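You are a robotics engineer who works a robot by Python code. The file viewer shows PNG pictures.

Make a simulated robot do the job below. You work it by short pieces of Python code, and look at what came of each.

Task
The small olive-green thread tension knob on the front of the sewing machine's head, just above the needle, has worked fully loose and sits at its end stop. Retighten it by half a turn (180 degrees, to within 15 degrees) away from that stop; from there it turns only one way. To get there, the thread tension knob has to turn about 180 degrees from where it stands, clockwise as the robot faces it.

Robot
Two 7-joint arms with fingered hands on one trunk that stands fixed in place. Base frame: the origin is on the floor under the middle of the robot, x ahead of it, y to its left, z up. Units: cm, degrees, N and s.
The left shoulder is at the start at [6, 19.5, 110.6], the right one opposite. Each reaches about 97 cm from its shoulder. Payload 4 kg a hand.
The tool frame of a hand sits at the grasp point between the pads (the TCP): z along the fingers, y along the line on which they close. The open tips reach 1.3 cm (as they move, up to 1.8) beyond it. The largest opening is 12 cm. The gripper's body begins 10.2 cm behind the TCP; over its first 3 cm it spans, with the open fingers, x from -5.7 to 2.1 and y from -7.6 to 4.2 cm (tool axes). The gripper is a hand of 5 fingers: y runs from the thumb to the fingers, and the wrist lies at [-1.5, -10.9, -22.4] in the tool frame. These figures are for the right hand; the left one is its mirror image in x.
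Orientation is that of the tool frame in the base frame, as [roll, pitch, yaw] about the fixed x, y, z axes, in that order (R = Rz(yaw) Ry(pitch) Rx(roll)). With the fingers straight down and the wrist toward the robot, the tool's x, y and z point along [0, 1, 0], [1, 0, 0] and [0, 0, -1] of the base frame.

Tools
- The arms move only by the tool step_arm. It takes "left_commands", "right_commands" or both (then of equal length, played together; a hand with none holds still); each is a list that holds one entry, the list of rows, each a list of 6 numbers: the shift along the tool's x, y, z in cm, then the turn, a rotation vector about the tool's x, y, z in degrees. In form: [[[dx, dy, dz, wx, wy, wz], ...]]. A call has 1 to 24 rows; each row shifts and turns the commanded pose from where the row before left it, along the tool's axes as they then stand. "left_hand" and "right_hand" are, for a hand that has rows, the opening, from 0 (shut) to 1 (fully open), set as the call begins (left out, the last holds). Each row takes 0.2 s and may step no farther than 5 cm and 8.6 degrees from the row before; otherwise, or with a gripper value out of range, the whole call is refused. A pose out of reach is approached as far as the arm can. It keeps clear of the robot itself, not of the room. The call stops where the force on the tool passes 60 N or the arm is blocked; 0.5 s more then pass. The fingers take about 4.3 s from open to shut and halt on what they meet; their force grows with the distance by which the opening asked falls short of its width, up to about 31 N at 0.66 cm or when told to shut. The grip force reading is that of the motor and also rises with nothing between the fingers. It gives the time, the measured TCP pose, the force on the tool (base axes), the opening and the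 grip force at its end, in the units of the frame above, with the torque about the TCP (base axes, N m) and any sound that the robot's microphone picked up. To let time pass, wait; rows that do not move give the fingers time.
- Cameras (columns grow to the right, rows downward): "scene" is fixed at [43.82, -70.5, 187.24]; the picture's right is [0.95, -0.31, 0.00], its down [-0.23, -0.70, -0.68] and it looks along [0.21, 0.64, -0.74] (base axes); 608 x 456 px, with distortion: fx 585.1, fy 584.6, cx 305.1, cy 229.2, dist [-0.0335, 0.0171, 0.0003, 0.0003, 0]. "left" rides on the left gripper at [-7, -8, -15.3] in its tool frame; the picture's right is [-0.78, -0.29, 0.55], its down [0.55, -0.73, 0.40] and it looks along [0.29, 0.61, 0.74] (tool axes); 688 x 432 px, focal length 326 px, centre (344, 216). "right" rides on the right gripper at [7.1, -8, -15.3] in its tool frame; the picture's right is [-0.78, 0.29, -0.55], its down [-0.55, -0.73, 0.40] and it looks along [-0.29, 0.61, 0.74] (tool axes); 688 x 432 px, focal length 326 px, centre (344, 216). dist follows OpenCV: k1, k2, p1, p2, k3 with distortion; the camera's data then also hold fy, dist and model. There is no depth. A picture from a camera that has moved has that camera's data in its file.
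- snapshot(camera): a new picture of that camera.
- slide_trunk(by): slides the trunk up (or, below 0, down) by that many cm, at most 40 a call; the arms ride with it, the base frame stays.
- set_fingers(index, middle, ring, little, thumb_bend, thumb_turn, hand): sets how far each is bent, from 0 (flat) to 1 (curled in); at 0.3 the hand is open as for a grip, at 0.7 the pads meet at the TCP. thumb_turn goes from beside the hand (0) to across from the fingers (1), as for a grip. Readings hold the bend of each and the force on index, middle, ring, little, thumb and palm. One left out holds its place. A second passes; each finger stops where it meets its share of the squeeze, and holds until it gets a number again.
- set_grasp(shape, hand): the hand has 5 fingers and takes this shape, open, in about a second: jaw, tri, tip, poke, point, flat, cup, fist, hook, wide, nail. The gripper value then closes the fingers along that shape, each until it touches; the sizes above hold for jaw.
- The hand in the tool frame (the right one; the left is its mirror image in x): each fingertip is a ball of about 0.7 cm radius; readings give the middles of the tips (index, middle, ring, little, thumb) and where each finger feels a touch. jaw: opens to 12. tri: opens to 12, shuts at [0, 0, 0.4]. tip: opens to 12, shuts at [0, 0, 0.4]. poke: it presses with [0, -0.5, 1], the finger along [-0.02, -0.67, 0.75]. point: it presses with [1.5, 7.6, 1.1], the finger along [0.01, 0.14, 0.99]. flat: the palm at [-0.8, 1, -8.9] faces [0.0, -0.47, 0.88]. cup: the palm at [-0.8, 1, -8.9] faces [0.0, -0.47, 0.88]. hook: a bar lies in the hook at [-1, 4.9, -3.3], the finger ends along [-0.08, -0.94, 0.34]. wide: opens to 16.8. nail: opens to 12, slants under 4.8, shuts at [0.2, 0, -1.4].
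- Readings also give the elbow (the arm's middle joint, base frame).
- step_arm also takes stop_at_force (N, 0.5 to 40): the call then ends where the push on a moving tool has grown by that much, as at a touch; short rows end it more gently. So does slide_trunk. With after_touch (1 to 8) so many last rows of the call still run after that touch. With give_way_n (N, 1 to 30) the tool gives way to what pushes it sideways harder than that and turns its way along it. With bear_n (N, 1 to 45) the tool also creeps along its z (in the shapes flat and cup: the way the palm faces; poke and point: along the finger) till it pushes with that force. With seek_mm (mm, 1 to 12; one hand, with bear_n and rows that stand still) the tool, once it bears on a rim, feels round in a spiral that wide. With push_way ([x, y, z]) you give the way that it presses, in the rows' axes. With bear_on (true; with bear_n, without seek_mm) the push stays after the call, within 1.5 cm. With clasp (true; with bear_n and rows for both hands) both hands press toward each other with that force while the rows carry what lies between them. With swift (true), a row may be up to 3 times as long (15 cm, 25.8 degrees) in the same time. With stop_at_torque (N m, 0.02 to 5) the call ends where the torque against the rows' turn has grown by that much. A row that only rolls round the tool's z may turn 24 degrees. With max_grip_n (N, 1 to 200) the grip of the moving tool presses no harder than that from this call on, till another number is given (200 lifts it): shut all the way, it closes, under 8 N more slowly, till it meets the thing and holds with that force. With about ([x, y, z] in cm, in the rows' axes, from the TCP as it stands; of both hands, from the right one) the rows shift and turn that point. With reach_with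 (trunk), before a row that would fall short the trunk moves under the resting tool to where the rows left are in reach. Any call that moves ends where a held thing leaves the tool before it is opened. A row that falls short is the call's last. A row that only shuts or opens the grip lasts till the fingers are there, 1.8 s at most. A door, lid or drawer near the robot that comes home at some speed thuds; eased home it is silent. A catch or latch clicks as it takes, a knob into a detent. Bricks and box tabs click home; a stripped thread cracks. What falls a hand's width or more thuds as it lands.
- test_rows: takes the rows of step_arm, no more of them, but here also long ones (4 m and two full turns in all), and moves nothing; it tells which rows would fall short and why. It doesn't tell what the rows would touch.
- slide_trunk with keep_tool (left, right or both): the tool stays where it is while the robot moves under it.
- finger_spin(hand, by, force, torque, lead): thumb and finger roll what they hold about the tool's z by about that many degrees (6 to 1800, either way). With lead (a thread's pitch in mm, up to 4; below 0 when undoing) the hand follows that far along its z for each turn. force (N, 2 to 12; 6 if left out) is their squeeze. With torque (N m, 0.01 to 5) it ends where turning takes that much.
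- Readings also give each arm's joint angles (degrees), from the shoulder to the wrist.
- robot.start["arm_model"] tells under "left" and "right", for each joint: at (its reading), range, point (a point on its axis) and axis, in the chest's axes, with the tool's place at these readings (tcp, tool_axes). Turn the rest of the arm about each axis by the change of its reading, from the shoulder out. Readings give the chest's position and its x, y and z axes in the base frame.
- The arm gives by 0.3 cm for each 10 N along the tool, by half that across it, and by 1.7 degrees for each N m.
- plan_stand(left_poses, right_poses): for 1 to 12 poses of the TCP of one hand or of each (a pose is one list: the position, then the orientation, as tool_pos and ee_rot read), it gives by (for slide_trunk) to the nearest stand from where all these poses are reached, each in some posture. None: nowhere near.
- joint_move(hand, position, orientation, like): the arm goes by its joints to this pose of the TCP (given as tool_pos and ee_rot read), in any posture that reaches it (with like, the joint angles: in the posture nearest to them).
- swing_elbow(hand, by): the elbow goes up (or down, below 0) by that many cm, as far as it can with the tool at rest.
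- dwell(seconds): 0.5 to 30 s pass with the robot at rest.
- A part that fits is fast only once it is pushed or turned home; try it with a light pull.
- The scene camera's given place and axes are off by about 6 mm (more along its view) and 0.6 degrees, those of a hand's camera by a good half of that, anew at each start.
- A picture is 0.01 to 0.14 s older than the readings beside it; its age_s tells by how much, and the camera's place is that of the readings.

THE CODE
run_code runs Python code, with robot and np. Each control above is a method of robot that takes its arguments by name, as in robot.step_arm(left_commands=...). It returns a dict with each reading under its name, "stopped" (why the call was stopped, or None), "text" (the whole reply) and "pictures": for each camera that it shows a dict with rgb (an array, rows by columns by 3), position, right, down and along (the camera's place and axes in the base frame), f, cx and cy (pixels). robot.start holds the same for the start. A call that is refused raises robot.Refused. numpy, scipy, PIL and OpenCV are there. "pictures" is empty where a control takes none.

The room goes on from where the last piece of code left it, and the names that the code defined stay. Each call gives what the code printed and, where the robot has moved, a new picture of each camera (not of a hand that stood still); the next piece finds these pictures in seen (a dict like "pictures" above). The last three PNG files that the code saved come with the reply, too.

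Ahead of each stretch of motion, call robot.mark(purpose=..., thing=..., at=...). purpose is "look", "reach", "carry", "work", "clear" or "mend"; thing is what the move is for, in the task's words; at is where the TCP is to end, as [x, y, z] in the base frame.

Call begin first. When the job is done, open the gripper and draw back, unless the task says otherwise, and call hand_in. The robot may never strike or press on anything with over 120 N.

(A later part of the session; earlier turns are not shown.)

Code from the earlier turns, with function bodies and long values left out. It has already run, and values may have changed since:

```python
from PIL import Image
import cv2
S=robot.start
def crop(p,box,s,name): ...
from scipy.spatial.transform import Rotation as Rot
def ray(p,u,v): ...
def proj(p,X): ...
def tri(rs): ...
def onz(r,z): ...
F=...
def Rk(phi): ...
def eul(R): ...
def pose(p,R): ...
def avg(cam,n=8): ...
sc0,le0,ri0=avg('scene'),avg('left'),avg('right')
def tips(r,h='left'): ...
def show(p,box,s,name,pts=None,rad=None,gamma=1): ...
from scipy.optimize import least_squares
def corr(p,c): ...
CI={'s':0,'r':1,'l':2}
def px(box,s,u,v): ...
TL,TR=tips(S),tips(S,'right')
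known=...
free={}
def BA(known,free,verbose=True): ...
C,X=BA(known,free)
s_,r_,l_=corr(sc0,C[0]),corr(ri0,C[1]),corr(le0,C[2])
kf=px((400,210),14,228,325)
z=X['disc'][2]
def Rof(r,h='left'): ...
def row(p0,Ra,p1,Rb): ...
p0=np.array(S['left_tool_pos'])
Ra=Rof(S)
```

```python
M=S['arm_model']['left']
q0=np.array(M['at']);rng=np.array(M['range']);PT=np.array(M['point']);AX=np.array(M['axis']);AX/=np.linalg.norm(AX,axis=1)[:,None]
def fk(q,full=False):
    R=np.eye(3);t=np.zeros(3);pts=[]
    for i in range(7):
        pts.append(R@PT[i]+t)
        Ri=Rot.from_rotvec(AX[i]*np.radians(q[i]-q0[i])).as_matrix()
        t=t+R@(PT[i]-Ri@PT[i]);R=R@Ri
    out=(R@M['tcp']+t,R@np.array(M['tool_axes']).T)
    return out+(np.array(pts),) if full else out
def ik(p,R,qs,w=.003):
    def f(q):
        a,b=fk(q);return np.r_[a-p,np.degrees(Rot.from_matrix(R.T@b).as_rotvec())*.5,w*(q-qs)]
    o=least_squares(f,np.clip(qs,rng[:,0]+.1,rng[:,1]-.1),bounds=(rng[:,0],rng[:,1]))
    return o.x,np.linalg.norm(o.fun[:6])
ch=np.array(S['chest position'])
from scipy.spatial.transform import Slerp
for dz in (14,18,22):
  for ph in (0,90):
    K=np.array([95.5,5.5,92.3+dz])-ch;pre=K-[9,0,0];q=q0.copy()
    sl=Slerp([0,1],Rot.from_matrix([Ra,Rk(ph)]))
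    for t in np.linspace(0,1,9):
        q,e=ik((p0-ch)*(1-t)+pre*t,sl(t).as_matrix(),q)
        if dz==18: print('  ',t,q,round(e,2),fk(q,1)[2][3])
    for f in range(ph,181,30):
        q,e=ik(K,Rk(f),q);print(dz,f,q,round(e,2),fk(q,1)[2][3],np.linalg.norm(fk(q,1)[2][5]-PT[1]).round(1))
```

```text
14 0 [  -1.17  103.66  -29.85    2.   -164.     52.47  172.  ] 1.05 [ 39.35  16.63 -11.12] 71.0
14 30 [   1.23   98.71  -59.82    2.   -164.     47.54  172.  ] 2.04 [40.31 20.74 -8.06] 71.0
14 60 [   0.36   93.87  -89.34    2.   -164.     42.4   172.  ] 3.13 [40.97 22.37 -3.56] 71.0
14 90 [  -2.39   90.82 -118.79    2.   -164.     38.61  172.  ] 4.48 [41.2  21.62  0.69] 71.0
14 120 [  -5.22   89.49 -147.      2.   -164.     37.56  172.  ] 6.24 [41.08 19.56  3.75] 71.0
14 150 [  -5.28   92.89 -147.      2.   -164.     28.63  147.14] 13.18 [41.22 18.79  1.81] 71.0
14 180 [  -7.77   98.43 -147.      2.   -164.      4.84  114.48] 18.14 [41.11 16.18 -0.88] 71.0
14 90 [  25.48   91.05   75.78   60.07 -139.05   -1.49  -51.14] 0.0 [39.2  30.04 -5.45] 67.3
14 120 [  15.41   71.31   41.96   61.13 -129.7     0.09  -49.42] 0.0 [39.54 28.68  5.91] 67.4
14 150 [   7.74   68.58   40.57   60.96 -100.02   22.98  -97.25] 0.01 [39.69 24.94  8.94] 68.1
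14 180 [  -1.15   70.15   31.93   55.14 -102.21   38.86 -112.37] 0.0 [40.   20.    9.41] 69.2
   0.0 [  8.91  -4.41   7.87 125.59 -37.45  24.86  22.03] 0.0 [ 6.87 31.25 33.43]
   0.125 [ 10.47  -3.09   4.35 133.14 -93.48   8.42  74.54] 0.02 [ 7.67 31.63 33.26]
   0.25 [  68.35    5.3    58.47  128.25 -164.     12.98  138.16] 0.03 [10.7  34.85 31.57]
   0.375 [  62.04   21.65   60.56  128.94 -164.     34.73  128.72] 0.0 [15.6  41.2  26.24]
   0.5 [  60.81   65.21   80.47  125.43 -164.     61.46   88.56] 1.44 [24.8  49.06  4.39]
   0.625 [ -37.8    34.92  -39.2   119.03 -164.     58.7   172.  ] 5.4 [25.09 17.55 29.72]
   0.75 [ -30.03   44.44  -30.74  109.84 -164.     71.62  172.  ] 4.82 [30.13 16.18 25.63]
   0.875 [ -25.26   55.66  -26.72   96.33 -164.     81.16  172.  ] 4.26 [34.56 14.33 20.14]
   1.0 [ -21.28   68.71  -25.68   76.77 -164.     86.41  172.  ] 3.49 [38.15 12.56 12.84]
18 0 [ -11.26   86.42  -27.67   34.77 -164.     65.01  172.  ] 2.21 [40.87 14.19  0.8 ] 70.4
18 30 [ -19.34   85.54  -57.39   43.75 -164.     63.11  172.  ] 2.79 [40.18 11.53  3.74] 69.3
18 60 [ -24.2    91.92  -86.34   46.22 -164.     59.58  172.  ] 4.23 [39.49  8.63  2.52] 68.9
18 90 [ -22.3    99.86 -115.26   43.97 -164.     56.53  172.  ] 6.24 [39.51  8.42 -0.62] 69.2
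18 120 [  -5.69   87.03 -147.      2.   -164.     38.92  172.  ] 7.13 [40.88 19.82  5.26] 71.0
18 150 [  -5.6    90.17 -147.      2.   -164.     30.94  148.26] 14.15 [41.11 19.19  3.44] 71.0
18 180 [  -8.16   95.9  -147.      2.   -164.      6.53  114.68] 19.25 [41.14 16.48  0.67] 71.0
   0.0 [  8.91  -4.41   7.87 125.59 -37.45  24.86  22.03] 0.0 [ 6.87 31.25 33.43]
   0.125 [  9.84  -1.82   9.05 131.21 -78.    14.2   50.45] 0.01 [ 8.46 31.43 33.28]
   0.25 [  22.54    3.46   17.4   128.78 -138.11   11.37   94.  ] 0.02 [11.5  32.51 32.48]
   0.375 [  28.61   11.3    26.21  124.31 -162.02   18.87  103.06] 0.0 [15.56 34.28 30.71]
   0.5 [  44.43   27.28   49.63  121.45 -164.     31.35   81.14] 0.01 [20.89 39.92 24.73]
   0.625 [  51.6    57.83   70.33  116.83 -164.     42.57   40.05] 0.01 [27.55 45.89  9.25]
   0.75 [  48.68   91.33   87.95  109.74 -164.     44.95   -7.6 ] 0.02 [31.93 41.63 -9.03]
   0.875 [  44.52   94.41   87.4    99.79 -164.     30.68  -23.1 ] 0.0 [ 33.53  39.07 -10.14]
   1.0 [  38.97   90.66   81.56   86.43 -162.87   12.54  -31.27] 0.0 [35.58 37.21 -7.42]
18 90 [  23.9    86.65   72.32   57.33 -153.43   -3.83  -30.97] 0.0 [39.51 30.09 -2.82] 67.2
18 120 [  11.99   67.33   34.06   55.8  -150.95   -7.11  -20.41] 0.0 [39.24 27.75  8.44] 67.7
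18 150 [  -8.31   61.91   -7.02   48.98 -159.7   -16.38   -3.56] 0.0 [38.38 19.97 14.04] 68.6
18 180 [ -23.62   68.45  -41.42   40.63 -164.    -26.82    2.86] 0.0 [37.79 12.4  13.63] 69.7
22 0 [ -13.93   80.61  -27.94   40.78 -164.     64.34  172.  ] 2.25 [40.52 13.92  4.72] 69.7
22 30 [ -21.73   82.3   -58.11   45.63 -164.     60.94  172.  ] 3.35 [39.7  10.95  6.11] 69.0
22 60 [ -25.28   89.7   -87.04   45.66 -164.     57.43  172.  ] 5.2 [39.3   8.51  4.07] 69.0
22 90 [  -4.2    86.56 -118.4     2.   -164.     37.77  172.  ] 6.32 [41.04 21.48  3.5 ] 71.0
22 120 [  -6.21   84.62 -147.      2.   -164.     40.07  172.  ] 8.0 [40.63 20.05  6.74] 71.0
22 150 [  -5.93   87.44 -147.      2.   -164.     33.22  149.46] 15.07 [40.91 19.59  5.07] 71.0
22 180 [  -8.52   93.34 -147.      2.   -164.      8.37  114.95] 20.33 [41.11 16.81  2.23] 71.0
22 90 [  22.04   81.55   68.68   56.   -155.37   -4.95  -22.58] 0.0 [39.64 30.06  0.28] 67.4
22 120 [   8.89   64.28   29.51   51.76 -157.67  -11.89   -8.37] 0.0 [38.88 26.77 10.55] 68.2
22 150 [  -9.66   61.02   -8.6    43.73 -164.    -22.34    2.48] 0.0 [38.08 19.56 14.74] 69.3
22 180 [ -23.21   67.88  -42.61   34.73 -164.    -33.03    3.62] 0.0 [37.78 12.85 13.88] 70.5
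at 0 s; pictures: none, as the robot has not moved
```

```python
for dz in (14,17,20):
    K=np.array([95.5,5.5,92.3+dz])-ch;pre=K-[9,0,0]
    q,e=ik(pre,Rk(0),np.array([0,60,10,80,-10,-60,0.]));print('pre',q,e,fk(q,1)[2][3])
    for f in range(0,181,15):
        q,e=ik(K,Rk(f),q);print(dz,f,q,round(e,2),fk(q,1)[2][3],fk(q,1)[2][5],np.linalg.norm(fk(q,1)[2][5]-PT[1]).round(1))
for e in range(2,50,4):
    q=q0.copy();q[3]=e;print(e,np.linalg.norm(fk(q,1)[2][5]-PT[1]).round(2))
```

```text
pre [ -9.35  70.33   5.41  74.76  -5.56 -89.1  -26.81] 0.00099920816224076 [39.75 16.71  9.94]
14 0 [ -7.57  86.95  10.56  37.72 -11.95 -68.31 -25.31] 0.0 [40.82 13.8   0.2 ] [ 72.99   6.9  -15.1 ] 70.0
14 15 [ -7.66  83.67   3.51  43.23 -16.33 -67.31 -30.25] 0.0 [40.92 14.85  1.92] [ 73.     9.66 -14.34] 69.4
14 30 [ -8.49  80.45  -3.26  48.06 -20.88 -65.29 -35.14] 0.0 [40.84 15.47  3.81] [ 73.    12.13 -12.9 ] 68.8
14 45 [-10.01  77.45  -9.8   52.17 -25.63 -62.28 -39.87] 0.0 [40.6  15.68  5.75] [ 73.    14.14 -10.87] 68.2
14 60 [-12.14  74.8  -16.11  55.58 -30.6  -58.35 -44.33] 0.0 [40.22 15.48  7.65] [73.   15.56 -8.38] 67.8
14 75 [-14.78  72.62 -22.21  58.25 -35.88 -53.59 -48.36] 0.0 [39.71 14.9   9.4 ] [73.   16.28 -5.61] 67.5
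14 90 [-17.8   71.05 -28.12  60.18 -41.58 -48.15 -51.76] 0.0 [39.12 14.   10.9 ] [73.   16.27 -2.75] 67.3
14 105 [-21.04  70.17 -33.83  61.4  -47.97 -42.24 -54.25] 0.0 [38.5  12.84 12.08] [73.   15.51  0.  ] 67.3
14 120 [-24.29  70.02 -39.33  61.91 -55.48 -36.11 -55.39] 0.0 [37.89 11.5  12.88] [73.   14.07  2.47] 67.4
14 135 [-27.35  70.64 -44.8   61.75 -64.87 -30.23 -54.35] 0.0 [37.35 10.08 13.25] [73.   12.04  4.49] 67.7
14 150 [-30.29  72.35 -51.41  60.76 -76.83 -25.74 -49.53] 0.0 [36.91  8.49 13.07] [73.    9.55  5.9 ] 68.1
14 165 [-33.39  76.13 -61.62  58.58 -89.89 -24.67 -40.27] 0.0 [36.57  6.44 11.96] [73.    6.79  6.63] 68.7
14 180 [ -35.82   81.71  -74.34   55.18 -101.08  -26.73  -30.32] 0.0 [36.34  4.36  9.92] [73.    3.92  6.62] 69.2
pre [-10.18  66.72   5.62  76.65  -4.59 -87.41 -27.43] 0.0009702033506569383 [39.07 17.08 12.1 ]
17 0 [ -8.38  82.66   9.85  41.53 -10.18 -67.89 -26.1 ] 0.0 [40.78 14.28  2.84] [ 73.    6.9 -12.1] 69.4
17 15 [ -8.66  79.7    3.01  46.41 -15.05 -66.45 -30.68] 0.0 [40.74 15.15  4.42] [ 73.     9.66 -11.34] 68.8
17 30 [ -9.59  76.78  -3.6   50.67 -20.13 -64.09 -35.19] 0.0 [40.54 15.67  6.14] [73.   12.13 -9.9 ] 68.3
17 45 [-11.12  74.05 -10.    54.26 -25.46 -60.84 -39.51] 0.0 [40.19 15.83  7.91] [73.   14.14 -7.87] 67.8
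17 60 [-13.19  71.64 -16.2   57.16 -31.09 -56.75 -43.51] 0.0 [39.73 15.63  9.63] [73.   15.56 -5.38] 67.5
17 75 [-15.71  69.68 -22.2   59.35 -37.11 -51.94 -47.01] 0.0 [39.18 15.1  11.21] [73.   16.28 -2.61] 67.3
17 90 [-18.58  68.27 -28.01  60.83 -43.69 -46.57 -49.79] 0.0 [38.58 14.27 12.57] [73.   16.27  0.25] 67.2
17 105 [-21.62  67.51 -33.64  61.61 -51.13 -40.86 -51.48] 0.0 [37.97 13.22 13.62] [73.   15.51  3.  ] 67.3
17 120 [-24.66  67.47 -39.19  61.71 -59.92 -35.17 -51.55] 0.0 [37.4  11.99 14.3 ] [73.   14.07  5.47] 67.6
17 135 [-27.64  68.29 -45.19  61.08 -70.65 -30.17 -48.99] 0.0 [36.93 10.6  14.55] [73.   12.04  7.49] 68.0
17 150 [-30.72  70.53 -53.23  59.47 -83.12 -27.28 -42.71] 0.0 [36.57  8.88 14.17] [73.    9.55  8.9 ] 68.5
17 165 [-33.72  74.66 -64.21  56.67 -95.13 -27.53 -34.04] 0.0 [36.33  6.81 12.93] [73.    6.79  9.63] 69.0
17 180 [ -35.76   79.92  -76.23   52.91 -105.15  -29.83  -26.05] 0.0 [36.24  4.92 11.  ] [73.    3.92  9.62] 69.6
pre [-10.97  63.3    5.89  78.05  -3.65 -85.42 -28.11] 0.0009577187587874998 [38.3  17.44 14.1 ]
20 0 [ -9.16  78.94   9.55  44.16  -8.8  -66.85 -26.9 ] 0.0 [40.57 14.66  5.14] [73.   6.9 -9.1] 68.9
20 15 [ -9.55  76.17   2.89  48.66 -14.14 -65.07 -31.14] 0.0 [40.42 15.44  6.63] [73.    9.66 -8.34] 68.4
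20 30 [-10.5   73.45  -3.57  52.53 -19.74 -62.44 -35.27] 0.0 [40.13 15.9   8.22] [73.   12.13 -6.9 ] 67.9
20 45 [-12.    70.92  -9.82  55.7  -25.65 -58.99 -39.17] 0.0 [39.71 16.05  9.85] [73.   14.14 -4.87] 67.5
20 60 [-13.97  68.69 -15.87  58.17 -31.96 -54.78 -42.68] 0.0 [39.2  15.87 11.42] [73.   15.56 -2.38] 67.3
20 75 [-16.35  66.89 -21.74  59.91 -38.77 -49.96 -45.6 ] 0.0 [38.63 15.41 12.85] [73.   16.28  0.39] 67.2
20 90 [-19.03  65.63 -27.43  60.95 -46.31 -44.69 -47.64] 0.0 [38.03 14.68 14.06] [73.   16.27  3.25] 67.3
20 105 [-21.85  64.98 -33.01  61.28 -54.93 -39.28 -48.36] 0.0 [37.46 13.73 14.98] [73.   15.51  6.  ] 67.5
20 120 [-24.72  65.09 -38.78  60.89 -65.08 -34.2  -47.08] 0.0 [36.95 12.6  15.54] [73.   14.07  8.47] 67.9
20 135 [-27.69  66.25 -45.69  59.64 -76.96 -30.43 -42.84] 0.0 [36.57 11.19 15.63] [73.   12.04 10.49] 68.4
20 150 [-30.83  69.   -55.08  57.26 -89.36 -29.23 -35.69] 0.0 [36.31  9.37 15.05] [73.    9.55 11.9 ] 68.9
20 165 [ -33.54   73.23  -66.31   53.79 -100.34  -30.51  -27.97] 0.0 [36.21  7.4  13.75] [73.    6.79 12.63] 69.5
20 180 [ -35.15   78.09  -77.67   49.55 -109.46  -33.09  -21.6 ] 0.0 [36.27  5.76 11.97] [73.    3.92 12.62] 70.1
2 71.08
6 71.39
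10 71.62
14 71.76
18 71.81
22 71.78
26 71.66
30 71.45
34 71.16
38 70.77
42 70.31
46 69.76
at 0 s; pictures: none, as the robot has not moved
```

```python
pre=np.array([85.5,5.5,92.3])
qp,e=ik(pre+[0,0,17.5]-ch,Rk(0),np.array([-10,66,5,78,-5,-88,-27.]));print(qp,e)
path=np.array([fk(q0*(1-t)+qp*t)[0]+ch-[0,0,17.5] for t in np.linspace(0,1,9)]);print(path)
assert path[:,2].min()>85 and path[:,0].max()<89
robot.mark(purpose='reach',thing='thread tension knob',at=pre.tolist())
r=robot.slide_trunk(by=-17.5);print(r['stopped'],r['left_tool_pos'],r['right_tool_pos'])
r=robot.joint_move(hand='left',position=pre.tolist(),orientation=[float(a) for a in eul(Rk(0))],like=[float(a) for a in qp])
print(r['text'])
```

```text
[-10.61  64.95   5.41  79.71  -4.03 -88.74 -27.62] 8.10334529744346e-05
[[51.68 31.29 91.26]
 [59.94 26.17 91.75]
 [67.32 21.17 92.64]
 [73.69 16.63 93.69]
 [78.91 12.79 94.6 ]
 [82.85  9.79 95.11]
 [85.36  7.64 94.98]
 [86.29  6.26 94.06]
 [85.5   5.5  92.3 ]]
None [51.87, 31.27, 91.09] [62.56, -23.96, 88.95]
Traceback (most recent call last):
  File "code10", line 8, in <module>
    r=robot.joint_move(hand='left',position=pre.tolist(),orientation=[float(a) for a in eul(Rk(0))],like=[float(a) for a in qp])
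Refused: it found no way there; nothing moved
at 3 s; pictures: scene, right, left
```

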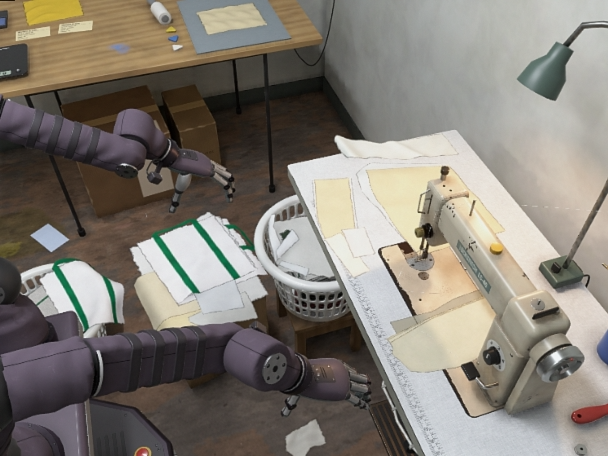

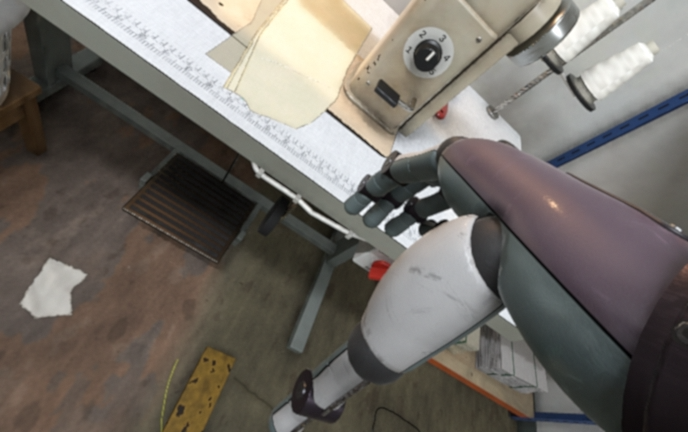

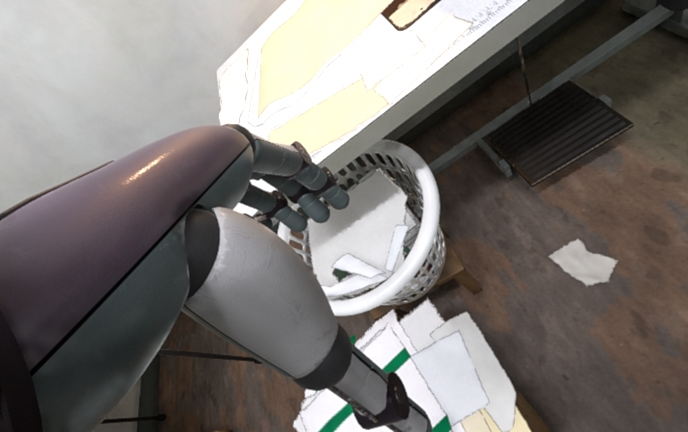

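```python
cur=robot.snapshot(camera='left');print(cur['text'])
r1=r
print(r1['text'])
pc=np.array(r1['left_tool_pos']);Rc=Rof(r1)
def jrows(pre,ph,n=20):
    qp,e=ik(pre+[0,0,17.5]-ch,Rk(ph),np.array([-10,66,5,78,-5,-88,-27.]))
    ps=[(pc,Rc)]
    for t in np.linspace(0,1,n+1)[1:]:
        a,b=fk(q0*(1-t)+qp*t);b=Rot.from_matrix(b).as_matrix();ps.append((a+ch-[0,0,17.5],b))
    ps[-1]=(pre,Rk(ph))
    return [row(*ps[i],*ps[i+1]) for i in range(n)]
rows=jrows(pre,0,10);print(np.array(rows))
t=robot.test_rows(left_commands=[rows+[[0,0,10,0,0,0]]+[[0,0,0,0,0,15]]*12]);print(t['text'])
```

```text
taken
clock: 2.8
left_tool_pos: [51.87, 31.27, 91.09]
left_ee_rot: [-179.8, 0.0, 90.0]
left_force: [-0.3, 0.3, 0.5]
left_moment: [0.02, 0.01, -0.02]
left_opening: 11.95
left_finger_force: 0.0
left_shape: jaw
left_bend: [0.3, 0.3, 0.3, 0.3, 0.3, 0.97]
left_finger forces: [0.0, 0.1, 0.0, 0.1, 0.0, 0.0]
left_fingertips: [[-0.55, 6.69, 0.49], [1.12, 6.72, 0.55], [2.82, 6.84, 0.03], [4.33, 6.94, -1.74], [0.04, -6.73, 0.18]]
left_joint angles: [9.6, -5.0, 8.7, 126.1, -37.4, 24.7, 22.1]
left_elbow: [6.92, 31.18, 126.39]
right_tool_pos: [62.56, -23.96, 88.95]
right_ee_rot: [-179.9, 0.0, 90.0]
right_force: [0.2, 0.1, -0.2]
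right_moment: [-0.01, -0.02, -0.01]
right_opening: 11.98
right_finger_force: 0.0
right_shape: jaw
right_bend: [0.3, 0.3, 0.3, 0.3, 0.3, 0.97]
right_finger forces: [0.1, 0.1, 0.1, 0.0, 0.0, 0.0]
right_fingertips: [[0.61, 6.74, 0.49], [-1.09, 6.79, 0.49], [-2.78, 6.74, 0.06], [-4.31, 6.97, -1.76], [-0.02, -6.77, 0.19]]
right_joint angles: [-18.4, 14.0, -13.5, 112.9, -45.9, 23.4, 37.4]
right_elbow: [18.03, -27.72, 125.57]
trunk travel left (down, up): [-35.3, 23.7]
chest position: [0.09, -0.02, 93.0]
chest axes: [[1.0, 0.0, -0.0015], [0.0, 1.0, -0.0002], [0.0015, 0.0002, 1.0]]
[[-4.07  6.48 -0.54 -9.02 -4.01  6.64]
 [-3.33  6.56  0.6  -9.21 -3.26  5.2 ]
 [-2.6   6.08  1.46 -9.55 -2.26  3.84]
 [-1.97  5.26  2.16 -9.71 -1.06  2.58]
 [-1.49  4.15  2.59 -9.66  0.27  1.48]
 [-1.18  2.88  2.7  -9.41  1.69  0.59]
 [-1.01  1.55  2.42 -8.99  3.11 -0.06]
 [-0.92  0.3   1.77 -8.44  4.49 -0.47]
 [-0.84 -0.77  0.76 -7.8   5.76 -0.65]
 [-0.66 -1.55 -0.51 -7.13  6.88 -0.63]]
every row is in reach
left fingertips at the last pose, as now bent (base frame): [[95.9, 6.0, 85.8], [95.9, 4.3, 85.8], [95.4, 2.6, 85.7], [93.6, 1.1, 85.6], [95.6, 5.4, 99.2]]
at 3 s; pictures: scene
```

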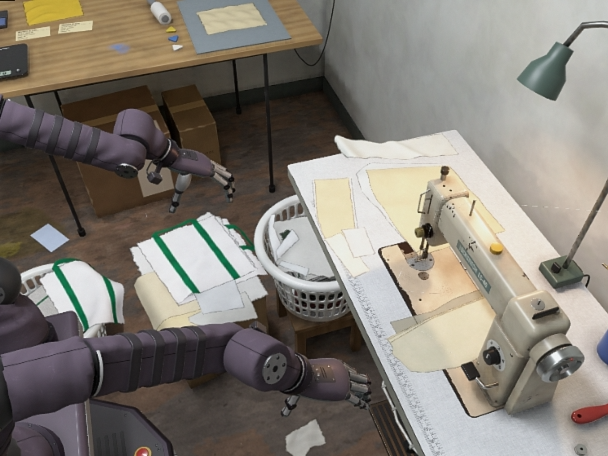

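```python
le1,ri1,sc1=avg('left'),avg('right'),avg('scene')
rows=jrows(pre,0,18)
t=robot.test_rows(left_commands=[rows+[[0,0,10,0,0,0]]+[[0,0,0,0,0,45]]*4]);print(t['text'])
assert 'every row' in t['text']
robot.mark(purpose='reach',thing='thread tension knob',at=pre.tolist())
robot.set_grasp(shape='tri',hand='left')
r2=robot.step_arm(left_commands=[rows],left_hand=0.42)
def pl(r): print('\n'.join(l for l in r['text'].split('\n') if not l.startswith('right_')))
pl(r2)
le2,sc2=avg('left'),avg('scene')
show(le2,(0,0,688,432),2,'a.png')
show(sc2,(280,160,480,320),5,'b.png')
```

```text
every row is in reach
left fingertips at the last pose, as now bent (base frame): [[95.9, 6.1, 85.8], [95.9, 4.4, 85.8], [95.4, 2.7, 85.7], [93.6, 1.2, 85.6], [95.5, 5.5, 99.2]]
clock: 8.7
left_tool_pos: [85.41, 5.47, 92.47]
left_ee_rot: [90.0, 0.0, 90.1]
left_force: [0.4, -0.1, -0.3]
left_moment: [0.02, -0.01, 0.01]
left_opening: 5.02
left_finger_force: 0.0
left_shape: tri
left_bend: [0.53, 0.53, 0.95, 0.96, 0.54, 1.0]
left_finger forces: [0.1, 0.0, 0.1, 0.0, 0.0, 0.0]
left_fingertips: [[-0.89, 3.21, 0.51], [0.95, 3.22, 0.41], [2.45, -0.95, -6.57], [3.68, -1.07, -7.27], [0.03, -3.28, 0.41]]
left_joint angles: [-14.0, 64.6, 0.5, 80.0, -0.6, -89.2, -24.7]
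left_elbow: [38.26, 15.96, 106.96]
left joints allow a turn about the tool's z of: [280.0, -300.0]
trunk travel left (down, up): [-35.3, 23.7]
chest position: [0.22, -0.09, 93.0]
chest axes: [[1.0, 0.0, -0.0024], [0.0, 1.0, 0.0005], [0.0024, -0.0005, 1.0]]
at 9 s; pictures: scene, left, a.png, b.png
```

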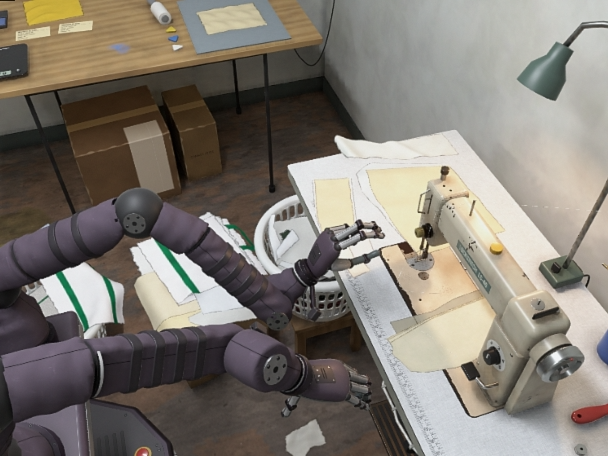

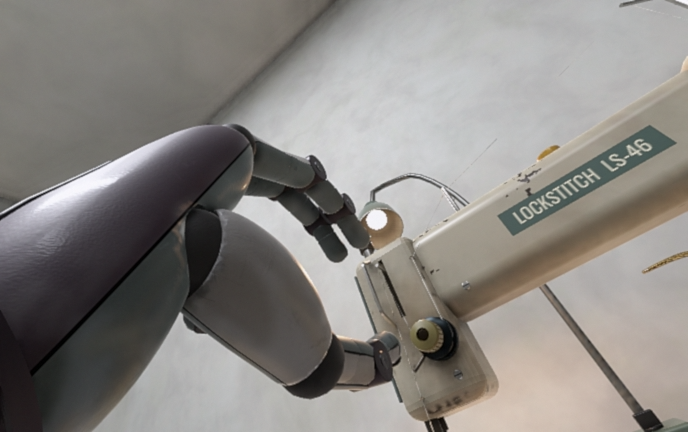

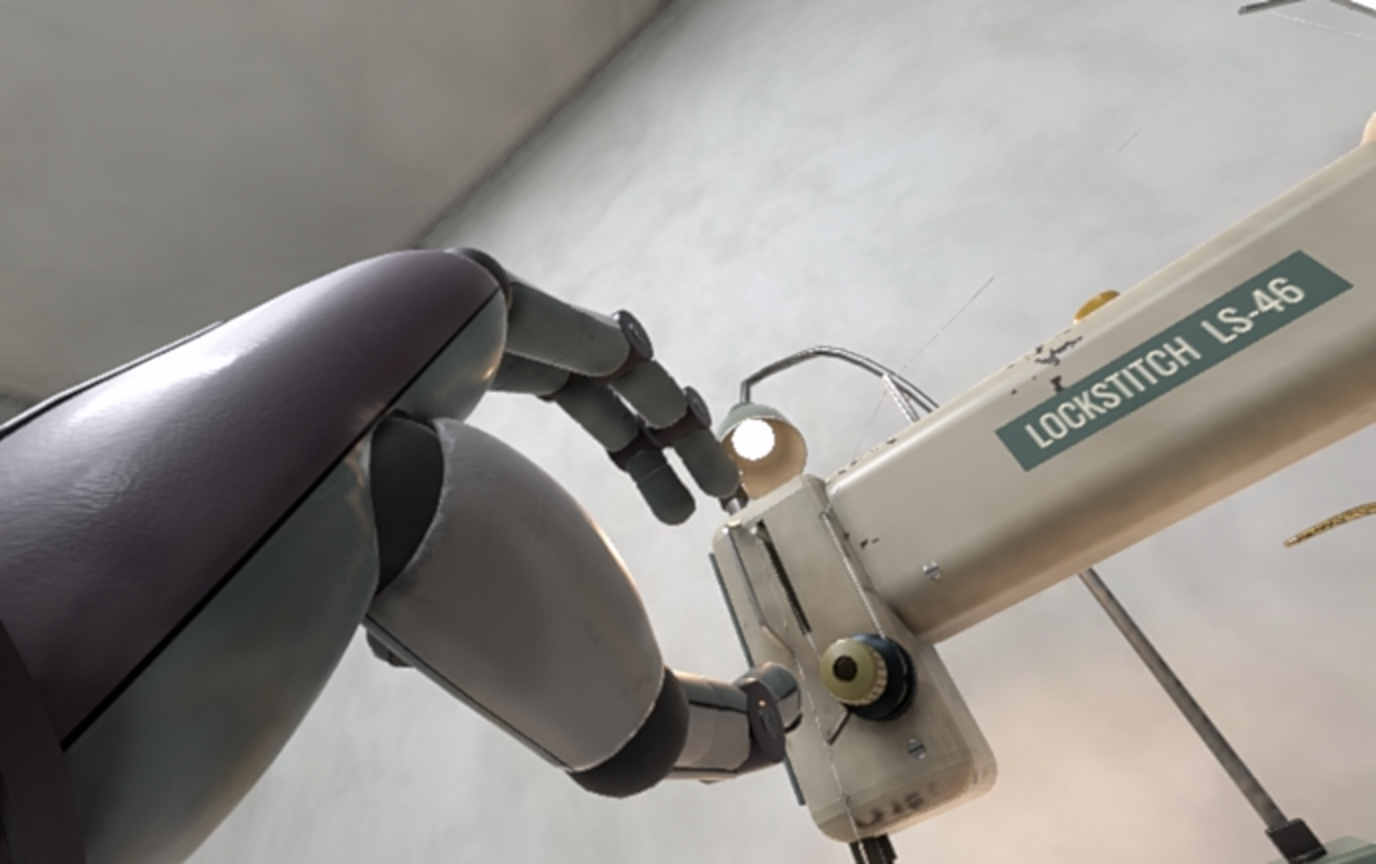

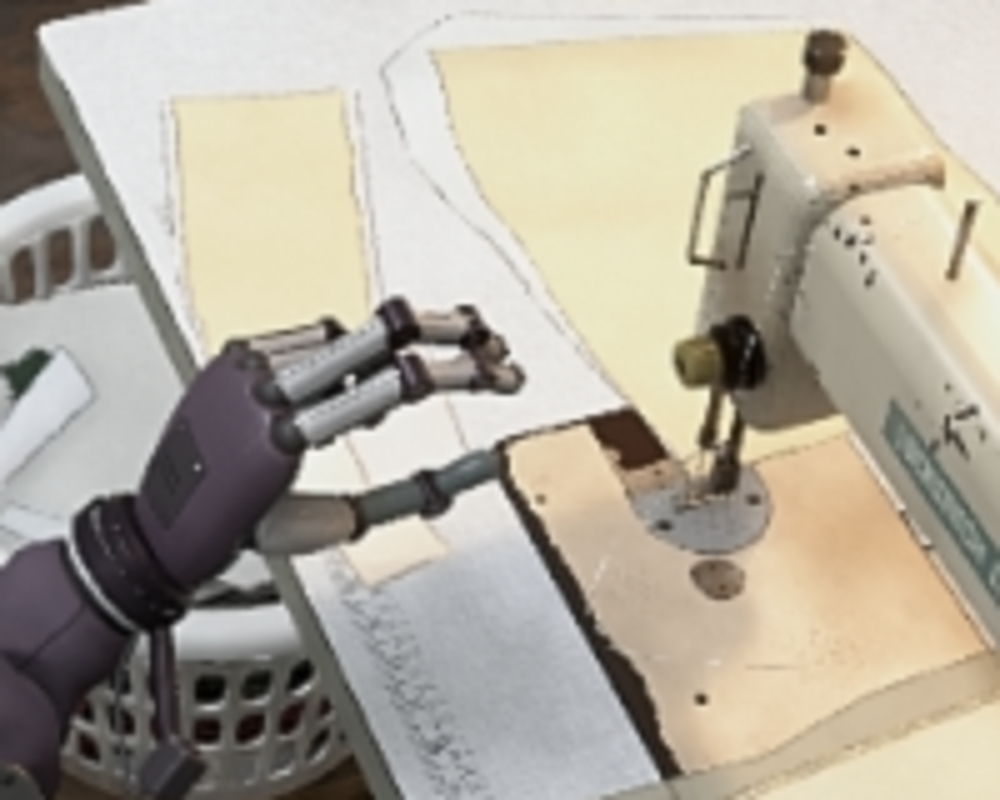

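```python
T2=tips(r2)
show(corr(le2,C[2]),(370,300,480,390),10,'a.png',T2[[4]],.7,gamma=.7)
show(corr(sc2,C[0]),(360,210,440,265),14,'b.png',T2[[0,1,4]],.7)
show(corr(le2,C[2]),(310,200,400,280),10,'c.png',T2[[0,1]],.7,gamma=.7)
print(tri([ray(corr(le2,C[2]),422,333.5),ray(corr(sc2,C[0]),*kf)]))
```

```text
(array([95.69,  6.43, 91.33]), [0.12, 0.12])
at 9 s; pictures: a.png, b.png, c.png
```

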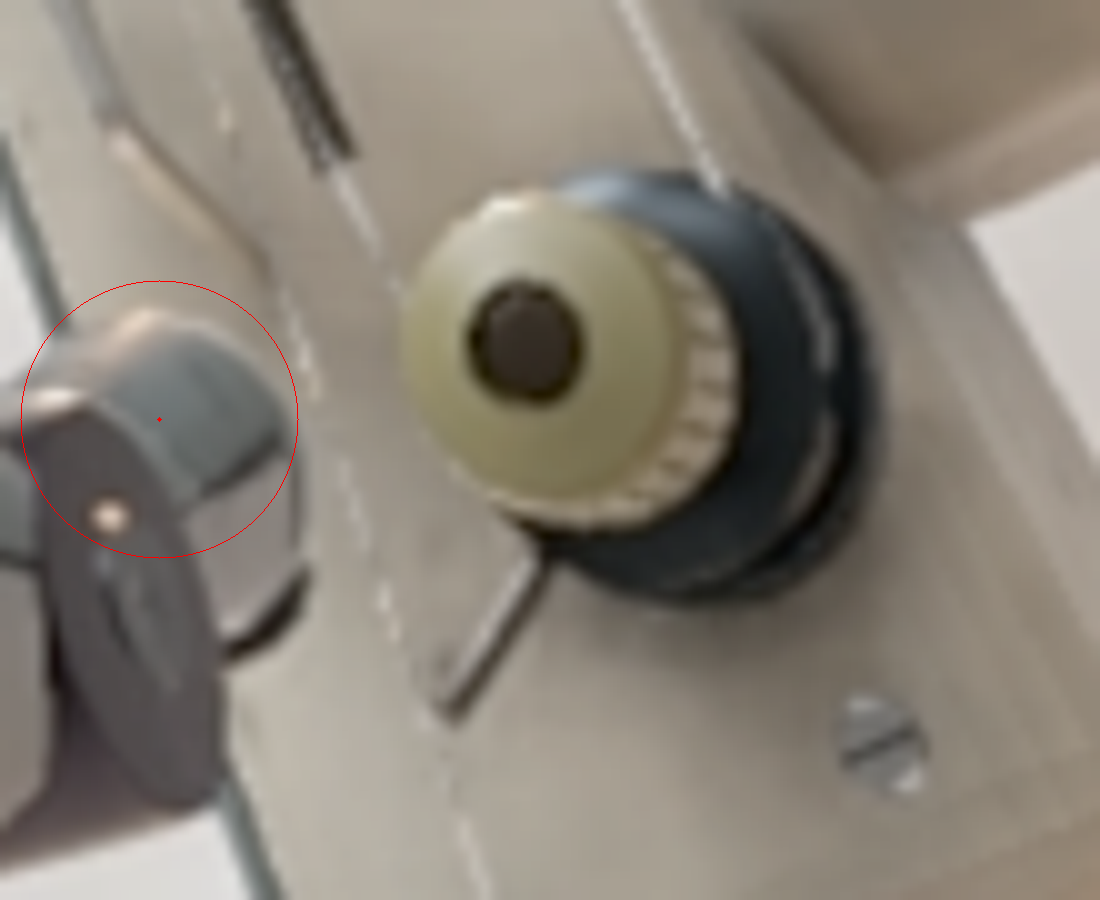

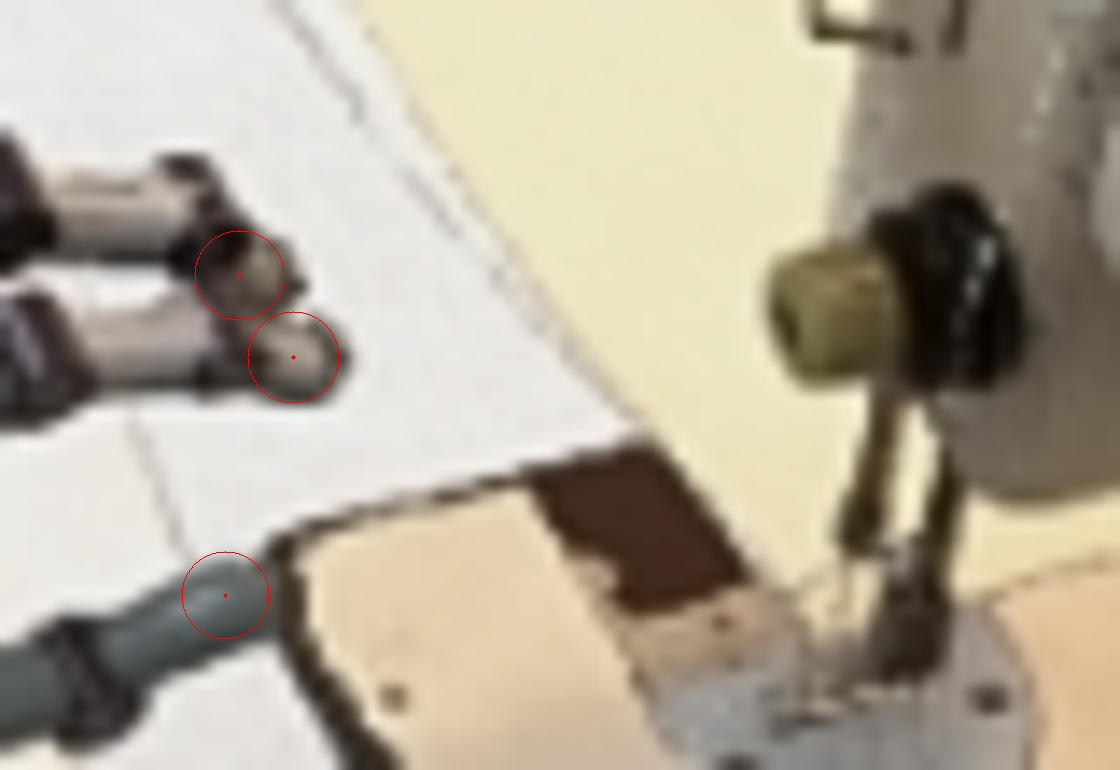

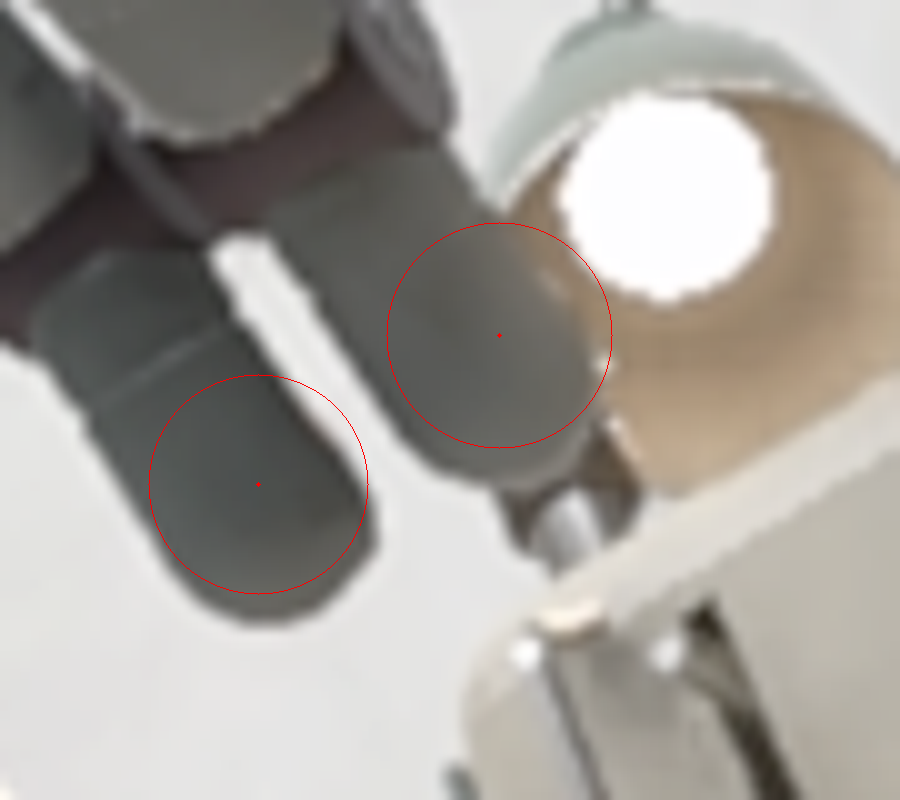

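```python
R2=Rof(r2);dl=.2
kn=[]
for c,p,Xk,q,s in known:
    kn.append((c,p,Xk+np.array([0,0,-dl]),q,s*1.3))
fd=R2@np.array([0,-.5,.87])*dl
kn+=[('l',le2,T2[0]+fd,px((310,200),10,497,385),1.3),('l',le2,T2[1]+fd,px((310,200),10,270,523),1.3),
('s',sc2,T2[0]+fd,px((360,210),14,308,360),.6),('s',sc2,T2[1]+fd,px((360,210),14,258,278),.6),('s',sc2,T2[4]+[dl,0,0],px((360,210),14,236,594),.7)]
fr=dict(free)
fr['labelBR']=free['labelBR']+[('l',le2,px((0,0),2,1353,286),.7)]
fr['labelTR']=free['labelTR']+[('l',le2,px((0,0),2,1301,250),.7)]
fr['labelTL']=[('s',sc0,px((380,150),7,550,628),.6),('l',le2,px((0,0),2,995,431),.7)]
fr['labelBL']=[('s',sc0,px((380,150),7,535,675),.6),('l',le2,px((0,0),2,1025,472),.7)]
fr['knob']=[('s',sc0,kf,.4),('l',le2,px((370,300),10,525,343),.4)]
C2,X2=BA(kn,fr)
def circ(c,r,n=60):
    a=np.linspace(0,2*np.pi,n);return np.array(c)+r*np.stack([0*a,np.cos(a),np.sin(a)],1)
def over(p,box,s,name,curves,gamma=.7):
    a=(255*(p['rgb']/255.)**gamma).astype(np.uint8)
    im=np.array(Image.fromarray(a).crop(box).resize(((box[2]-box[0])*s,(box[3]-box[1])*s),Image.BICUBIC))
    for cv,col in zip(curves,[(255,0,0),(0,255,0),(0,100,255),(255,0,255),(255,255,0),(0,255,255)]*3):
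        q=((proj(p,cv)+.5-box[:2])*s).round().astype(np.int32);cv2.polylines(im,[q],False,col,1)
    Image.fromarray(im).save(name)
k=X2['knob']
cs=[circ(k,.43),circ(k+[.35,0,0],1.05),circ(k+[1.4,0,0],1.2),circ(k+[2.3,0,0],1.65),circ(k+[3.3,0,0],1.65)]
over(corr(le2,C2[2]),(390,300,480,380),11,'a.png',cs)
over(corr(sc2,C2[0]),(405,215,445,250),24,'b.png',cs)
```

```text
[[ 0.13 -0.09  0.36  0.73  0.09 -0.05]
 [-0.07  0.09 -0.26  0.37  0.07  0.1 ]
 [-0.28  0.16  0.06 -0.41  0.01 -0.05]]
[-0.59  1.4   0.27  1.    0.21  0.81  0.21  0.14  0.08 -0.24 -0.4   0.97
 -0.26  0.03  0.59  0.08  0.24  0.17 -0.05  0.22  0.17 -1.71 -0.85 -1.02
  0.07 -0.12 -0.41 -0.2   0.6  -0.12 -0.34 -0.22  0.38 -0.   -0.02  0.19
  0.16  0.13 -0.11 -0.04  0.04 -0.03  0.22  0.16 -0.27  0.09 -0.08 -0.21
  0.51 -0.08  0.06  0.31 -0.36 -0.28  0.3   0.92 -0.64 -1.03  0.2  -0.22
 -0.18  0.35  0.25  0.09 -0.17  0.12  0.09 -0.26 -0.    0.23  0.07 -0.14
 -0.01  0.13 -0.29 -0.6   0.31 -0.   -0.   -0.01  0.   -0.   -0.03 -0.04
  0.02  0.  ]
disc [99.28  5.14 76.23] [0.22 0.17 0.26]
hole [93.23 12.48 76.16] [0.19 0.18 0.24]
screw [98.31  9.02 76.13] [0.21 0.18 0.25]
hole2 [95.35 -1.16 76.15] [0.2  0.15 0.25]
labelBR [ 99.49 -16.57  96.09] [0.12 0.1  0.1 ]
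labelTR [ 99.34 -16.52  98.32] [0.11 0.1  0.1 ]
screwP [ 97.97 -28.53  93.21] [0.2  0.12 0.19]
lever [ 94.12 -24.27  82.83] [0.3  0.16 0.37]
labelTL [99.33 -3.56 98.36] [0.14 0.08 0.1 ]
labelBL [99.4  -3.48 96.06] [0.14 0.08 0.1 ]
knob [95.64  6.36 91.31] [0.12 0.07 0.08]
at 9 s; pictures: a.png, b.png
```

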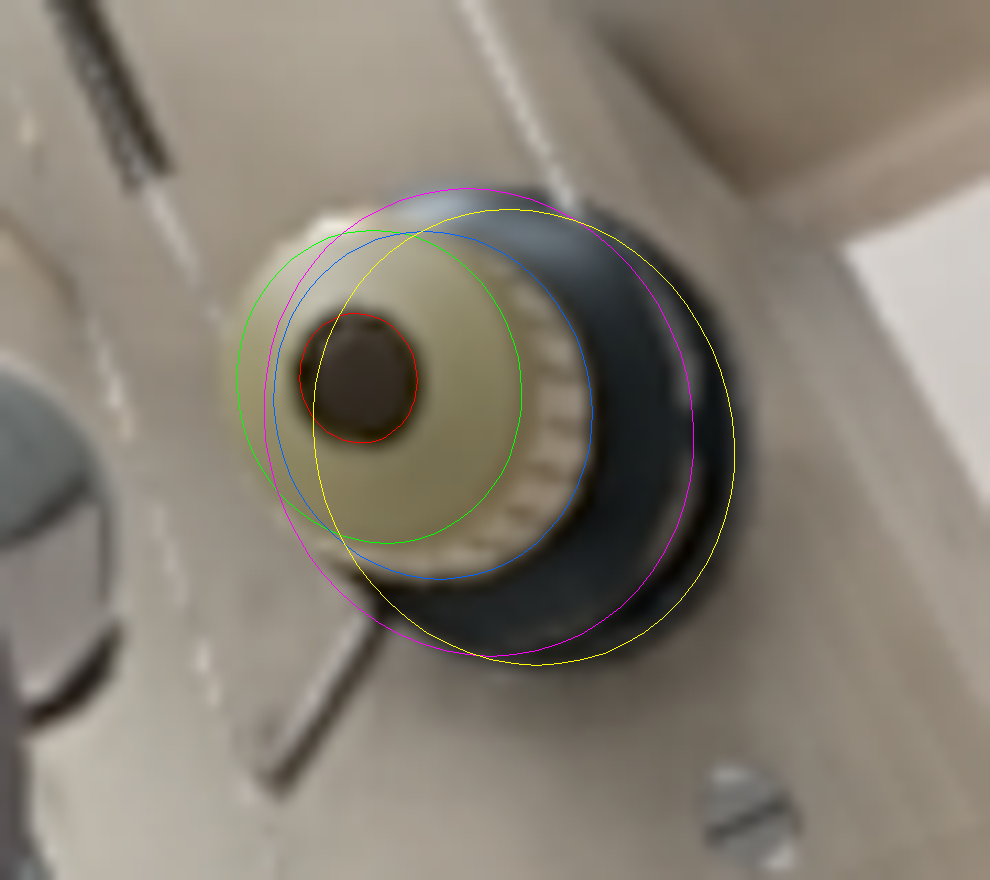

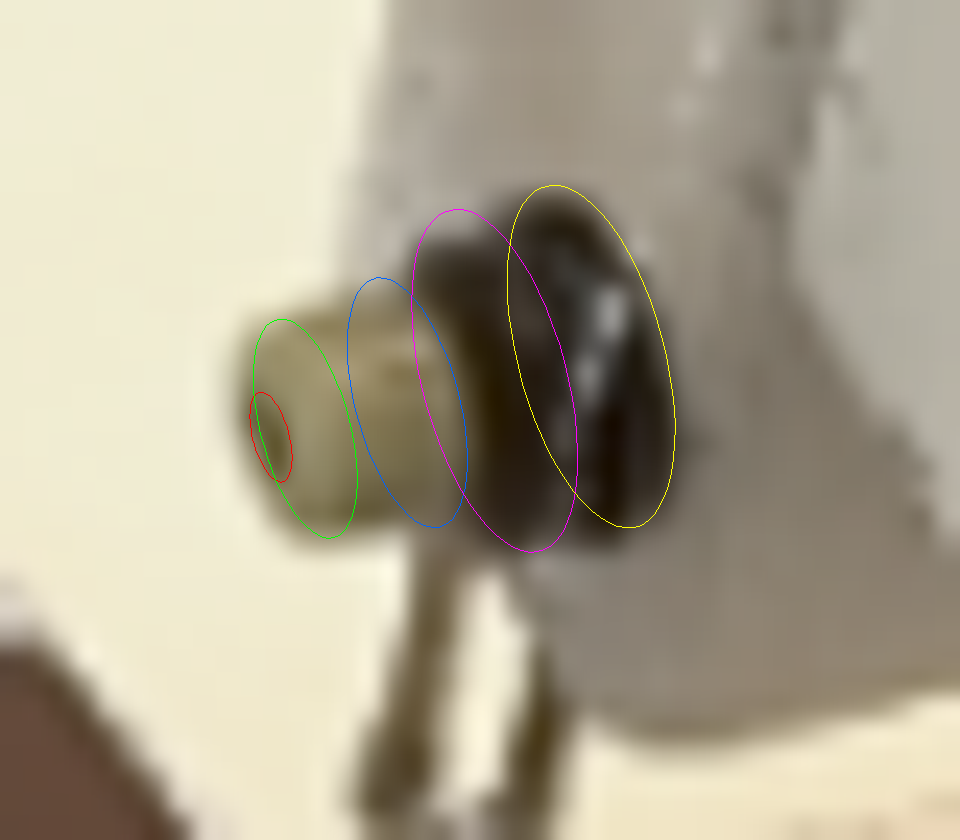

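```python
G=np.array([95.95,6.36,91.31])
ch2=np.array(r2['chest position'])
def axes(q):
    R=np.eye(3);o=[]
    for i in range(7):
        o.append(R@AX[i]);R=R@Rot.from_rotvec(AX[i]*np.radians(q[i]-q0[i])).as_matrix()
    return np.array(o)
def ring(c,a,r,n=40):
    u=np.cross(a,[.3,.2,1]);u/=np.linalg.norm(u);v=np.cross(a,u);t=np.linspace(0,2*np.pi,n)
    return c+r*(np.outer(np.cos(t),u)+np.outer(np.sin(t),v))
def dtab(Pn): return np.min(np.hypot(np.maximum(79.8-Pn[:,0],0),np.maximum(Pn[:,2]-76.1,0)))
def parts(q):
    p,R,pts=fk(q,1);A=axes(q);w=pts[5]+ch2
    cam=p+ch2+R@np.array([-7,-8,-15.3]);al=R@np.array([.29,.61,.74])
    return [ring(w-A[5]*10.5,A[5],3.5),ring(w-A[5]*6.5,A[5],4.5),ring(w,A[6],4.8),ring(w-A[6]*7,A[6],4.2),ring(cam,al,1.8),ring(cam-al*3,al,1.8)]
q=np.array(r2['left_joint angles'])
over(corr(sc2,C2[0]),(220,230,380,360),6,'a.png',parts(q))
for f in range(0,181,15):
    q,e=ik(G-ch2,Rk(f),q);ps=parts(q);print(f,q,round(e,2),np.array([dtab(a) for a in ps]),ps[0].mean(0))
t=robot.test_rows(left_commands=[[row(pre,Rk(0),G,Rk(0))]+[[0,0,0,0,0,15.3]]*12]);print(t['text'])
```

```text
0 [ -9.07  83.87   5.48  39.1   -7.62 -67.13 -23.36] 0.0 [8.41 5.95 3.38 5.21 5.78 3.97] [71.15 -1.82 83.76]
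15 [ -9.42  81.09  -1.49  44.04 -12.67 -66.13 -27.68] 0.0 [7.88 5.73 3.59 5.77 4.32 2.34] [70.73  0.59 82.54]
30 [-10.38  78.37  -8.24  48.38 -17.93 -64.26 -31.97] 0.0 [7.87 5.96 4.38 6.62 3.45 1.44] [70.31  3.12 82.02]
45 [-11.92  75.85 -14.8   52.07 -23.43 -61.52 -36.12] 0.0 [8.23 6.59 5.88 7.77 3.21 1.33] [69.93  5.57 82.16]
60 [-13.97  73.64 -21.18  55.09 -29.22 -57.99 -39.99] 0.0 [8.85 7.64 7.96 9.18 3.65 2.03] [69.6   7.79 82.88]
75 [-16.47  71.86 -27.38  57.42 -35.36 -53.75 -43.41] 0.0 [ 9.74  9.11 10.47 10.79  4.76  3.51] [69.31  9.66 84.04]
90 [-19.28  70.63 -33.41  59.06 -42.   -48.94 -46.18] 0.0 [10.86 10.94 13.24 12.52  6.48  5.69] [69.09 11.13 85.51]
105 [-22.27  70.03 -39.28  60.   -49.34 -43.78 -48.  ] 0.0 [12.18 12.99 16.07 14.27  8.73  8.45] [68.95 12.2  87.15]
120 [-25.26  70.14 -45.08  60.27 -57.73 -38.58 -48.43] 0.0 [13.62 15.04 18.75 15.9  11.35 11.6 ] [68.85 12.98 88.87]
135 [-28.13  71.05 -51.14  59.82 -67.57 -33.86 -46.83] 0.0 [15.1  16.9  21.08 17.3  14.16 14.93] [68.9  13.69 90.66]
150 [-30.86  73.09 -58.38  58.51 -78.86 -30.55 -42.43] 0.0 [16.63 18.35 22.86 18.32 16.97 18.22] [69.23 14.36 92.71]
165 [-33.32  76.65 -67.78  56.16 -90.35 -29.65 -35.6 ] 0.0 [18.42 19.52 23.9  18.84 19.58 21.23] [69.82 14.7  95.28]
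180 [ -35.03   81.37  -78.66   52.82 -100.56  -30.87  -28.41] 0.0 [20.54 20.61 24.04 18.78 21.78 23.73] [70.49 14.09 98.2 ]
every row is in reach
left fingertips at the last pose, as now bent (base frame): [[96.3, 7.4, 88.4], [96.2, 5.6, 88.2], [89.3, 3.9, 92.3], [88.5, 2.6, 92.3], [96.2, 6.1, 94.8]]
at 9 s; pictures: scene, a.png
```

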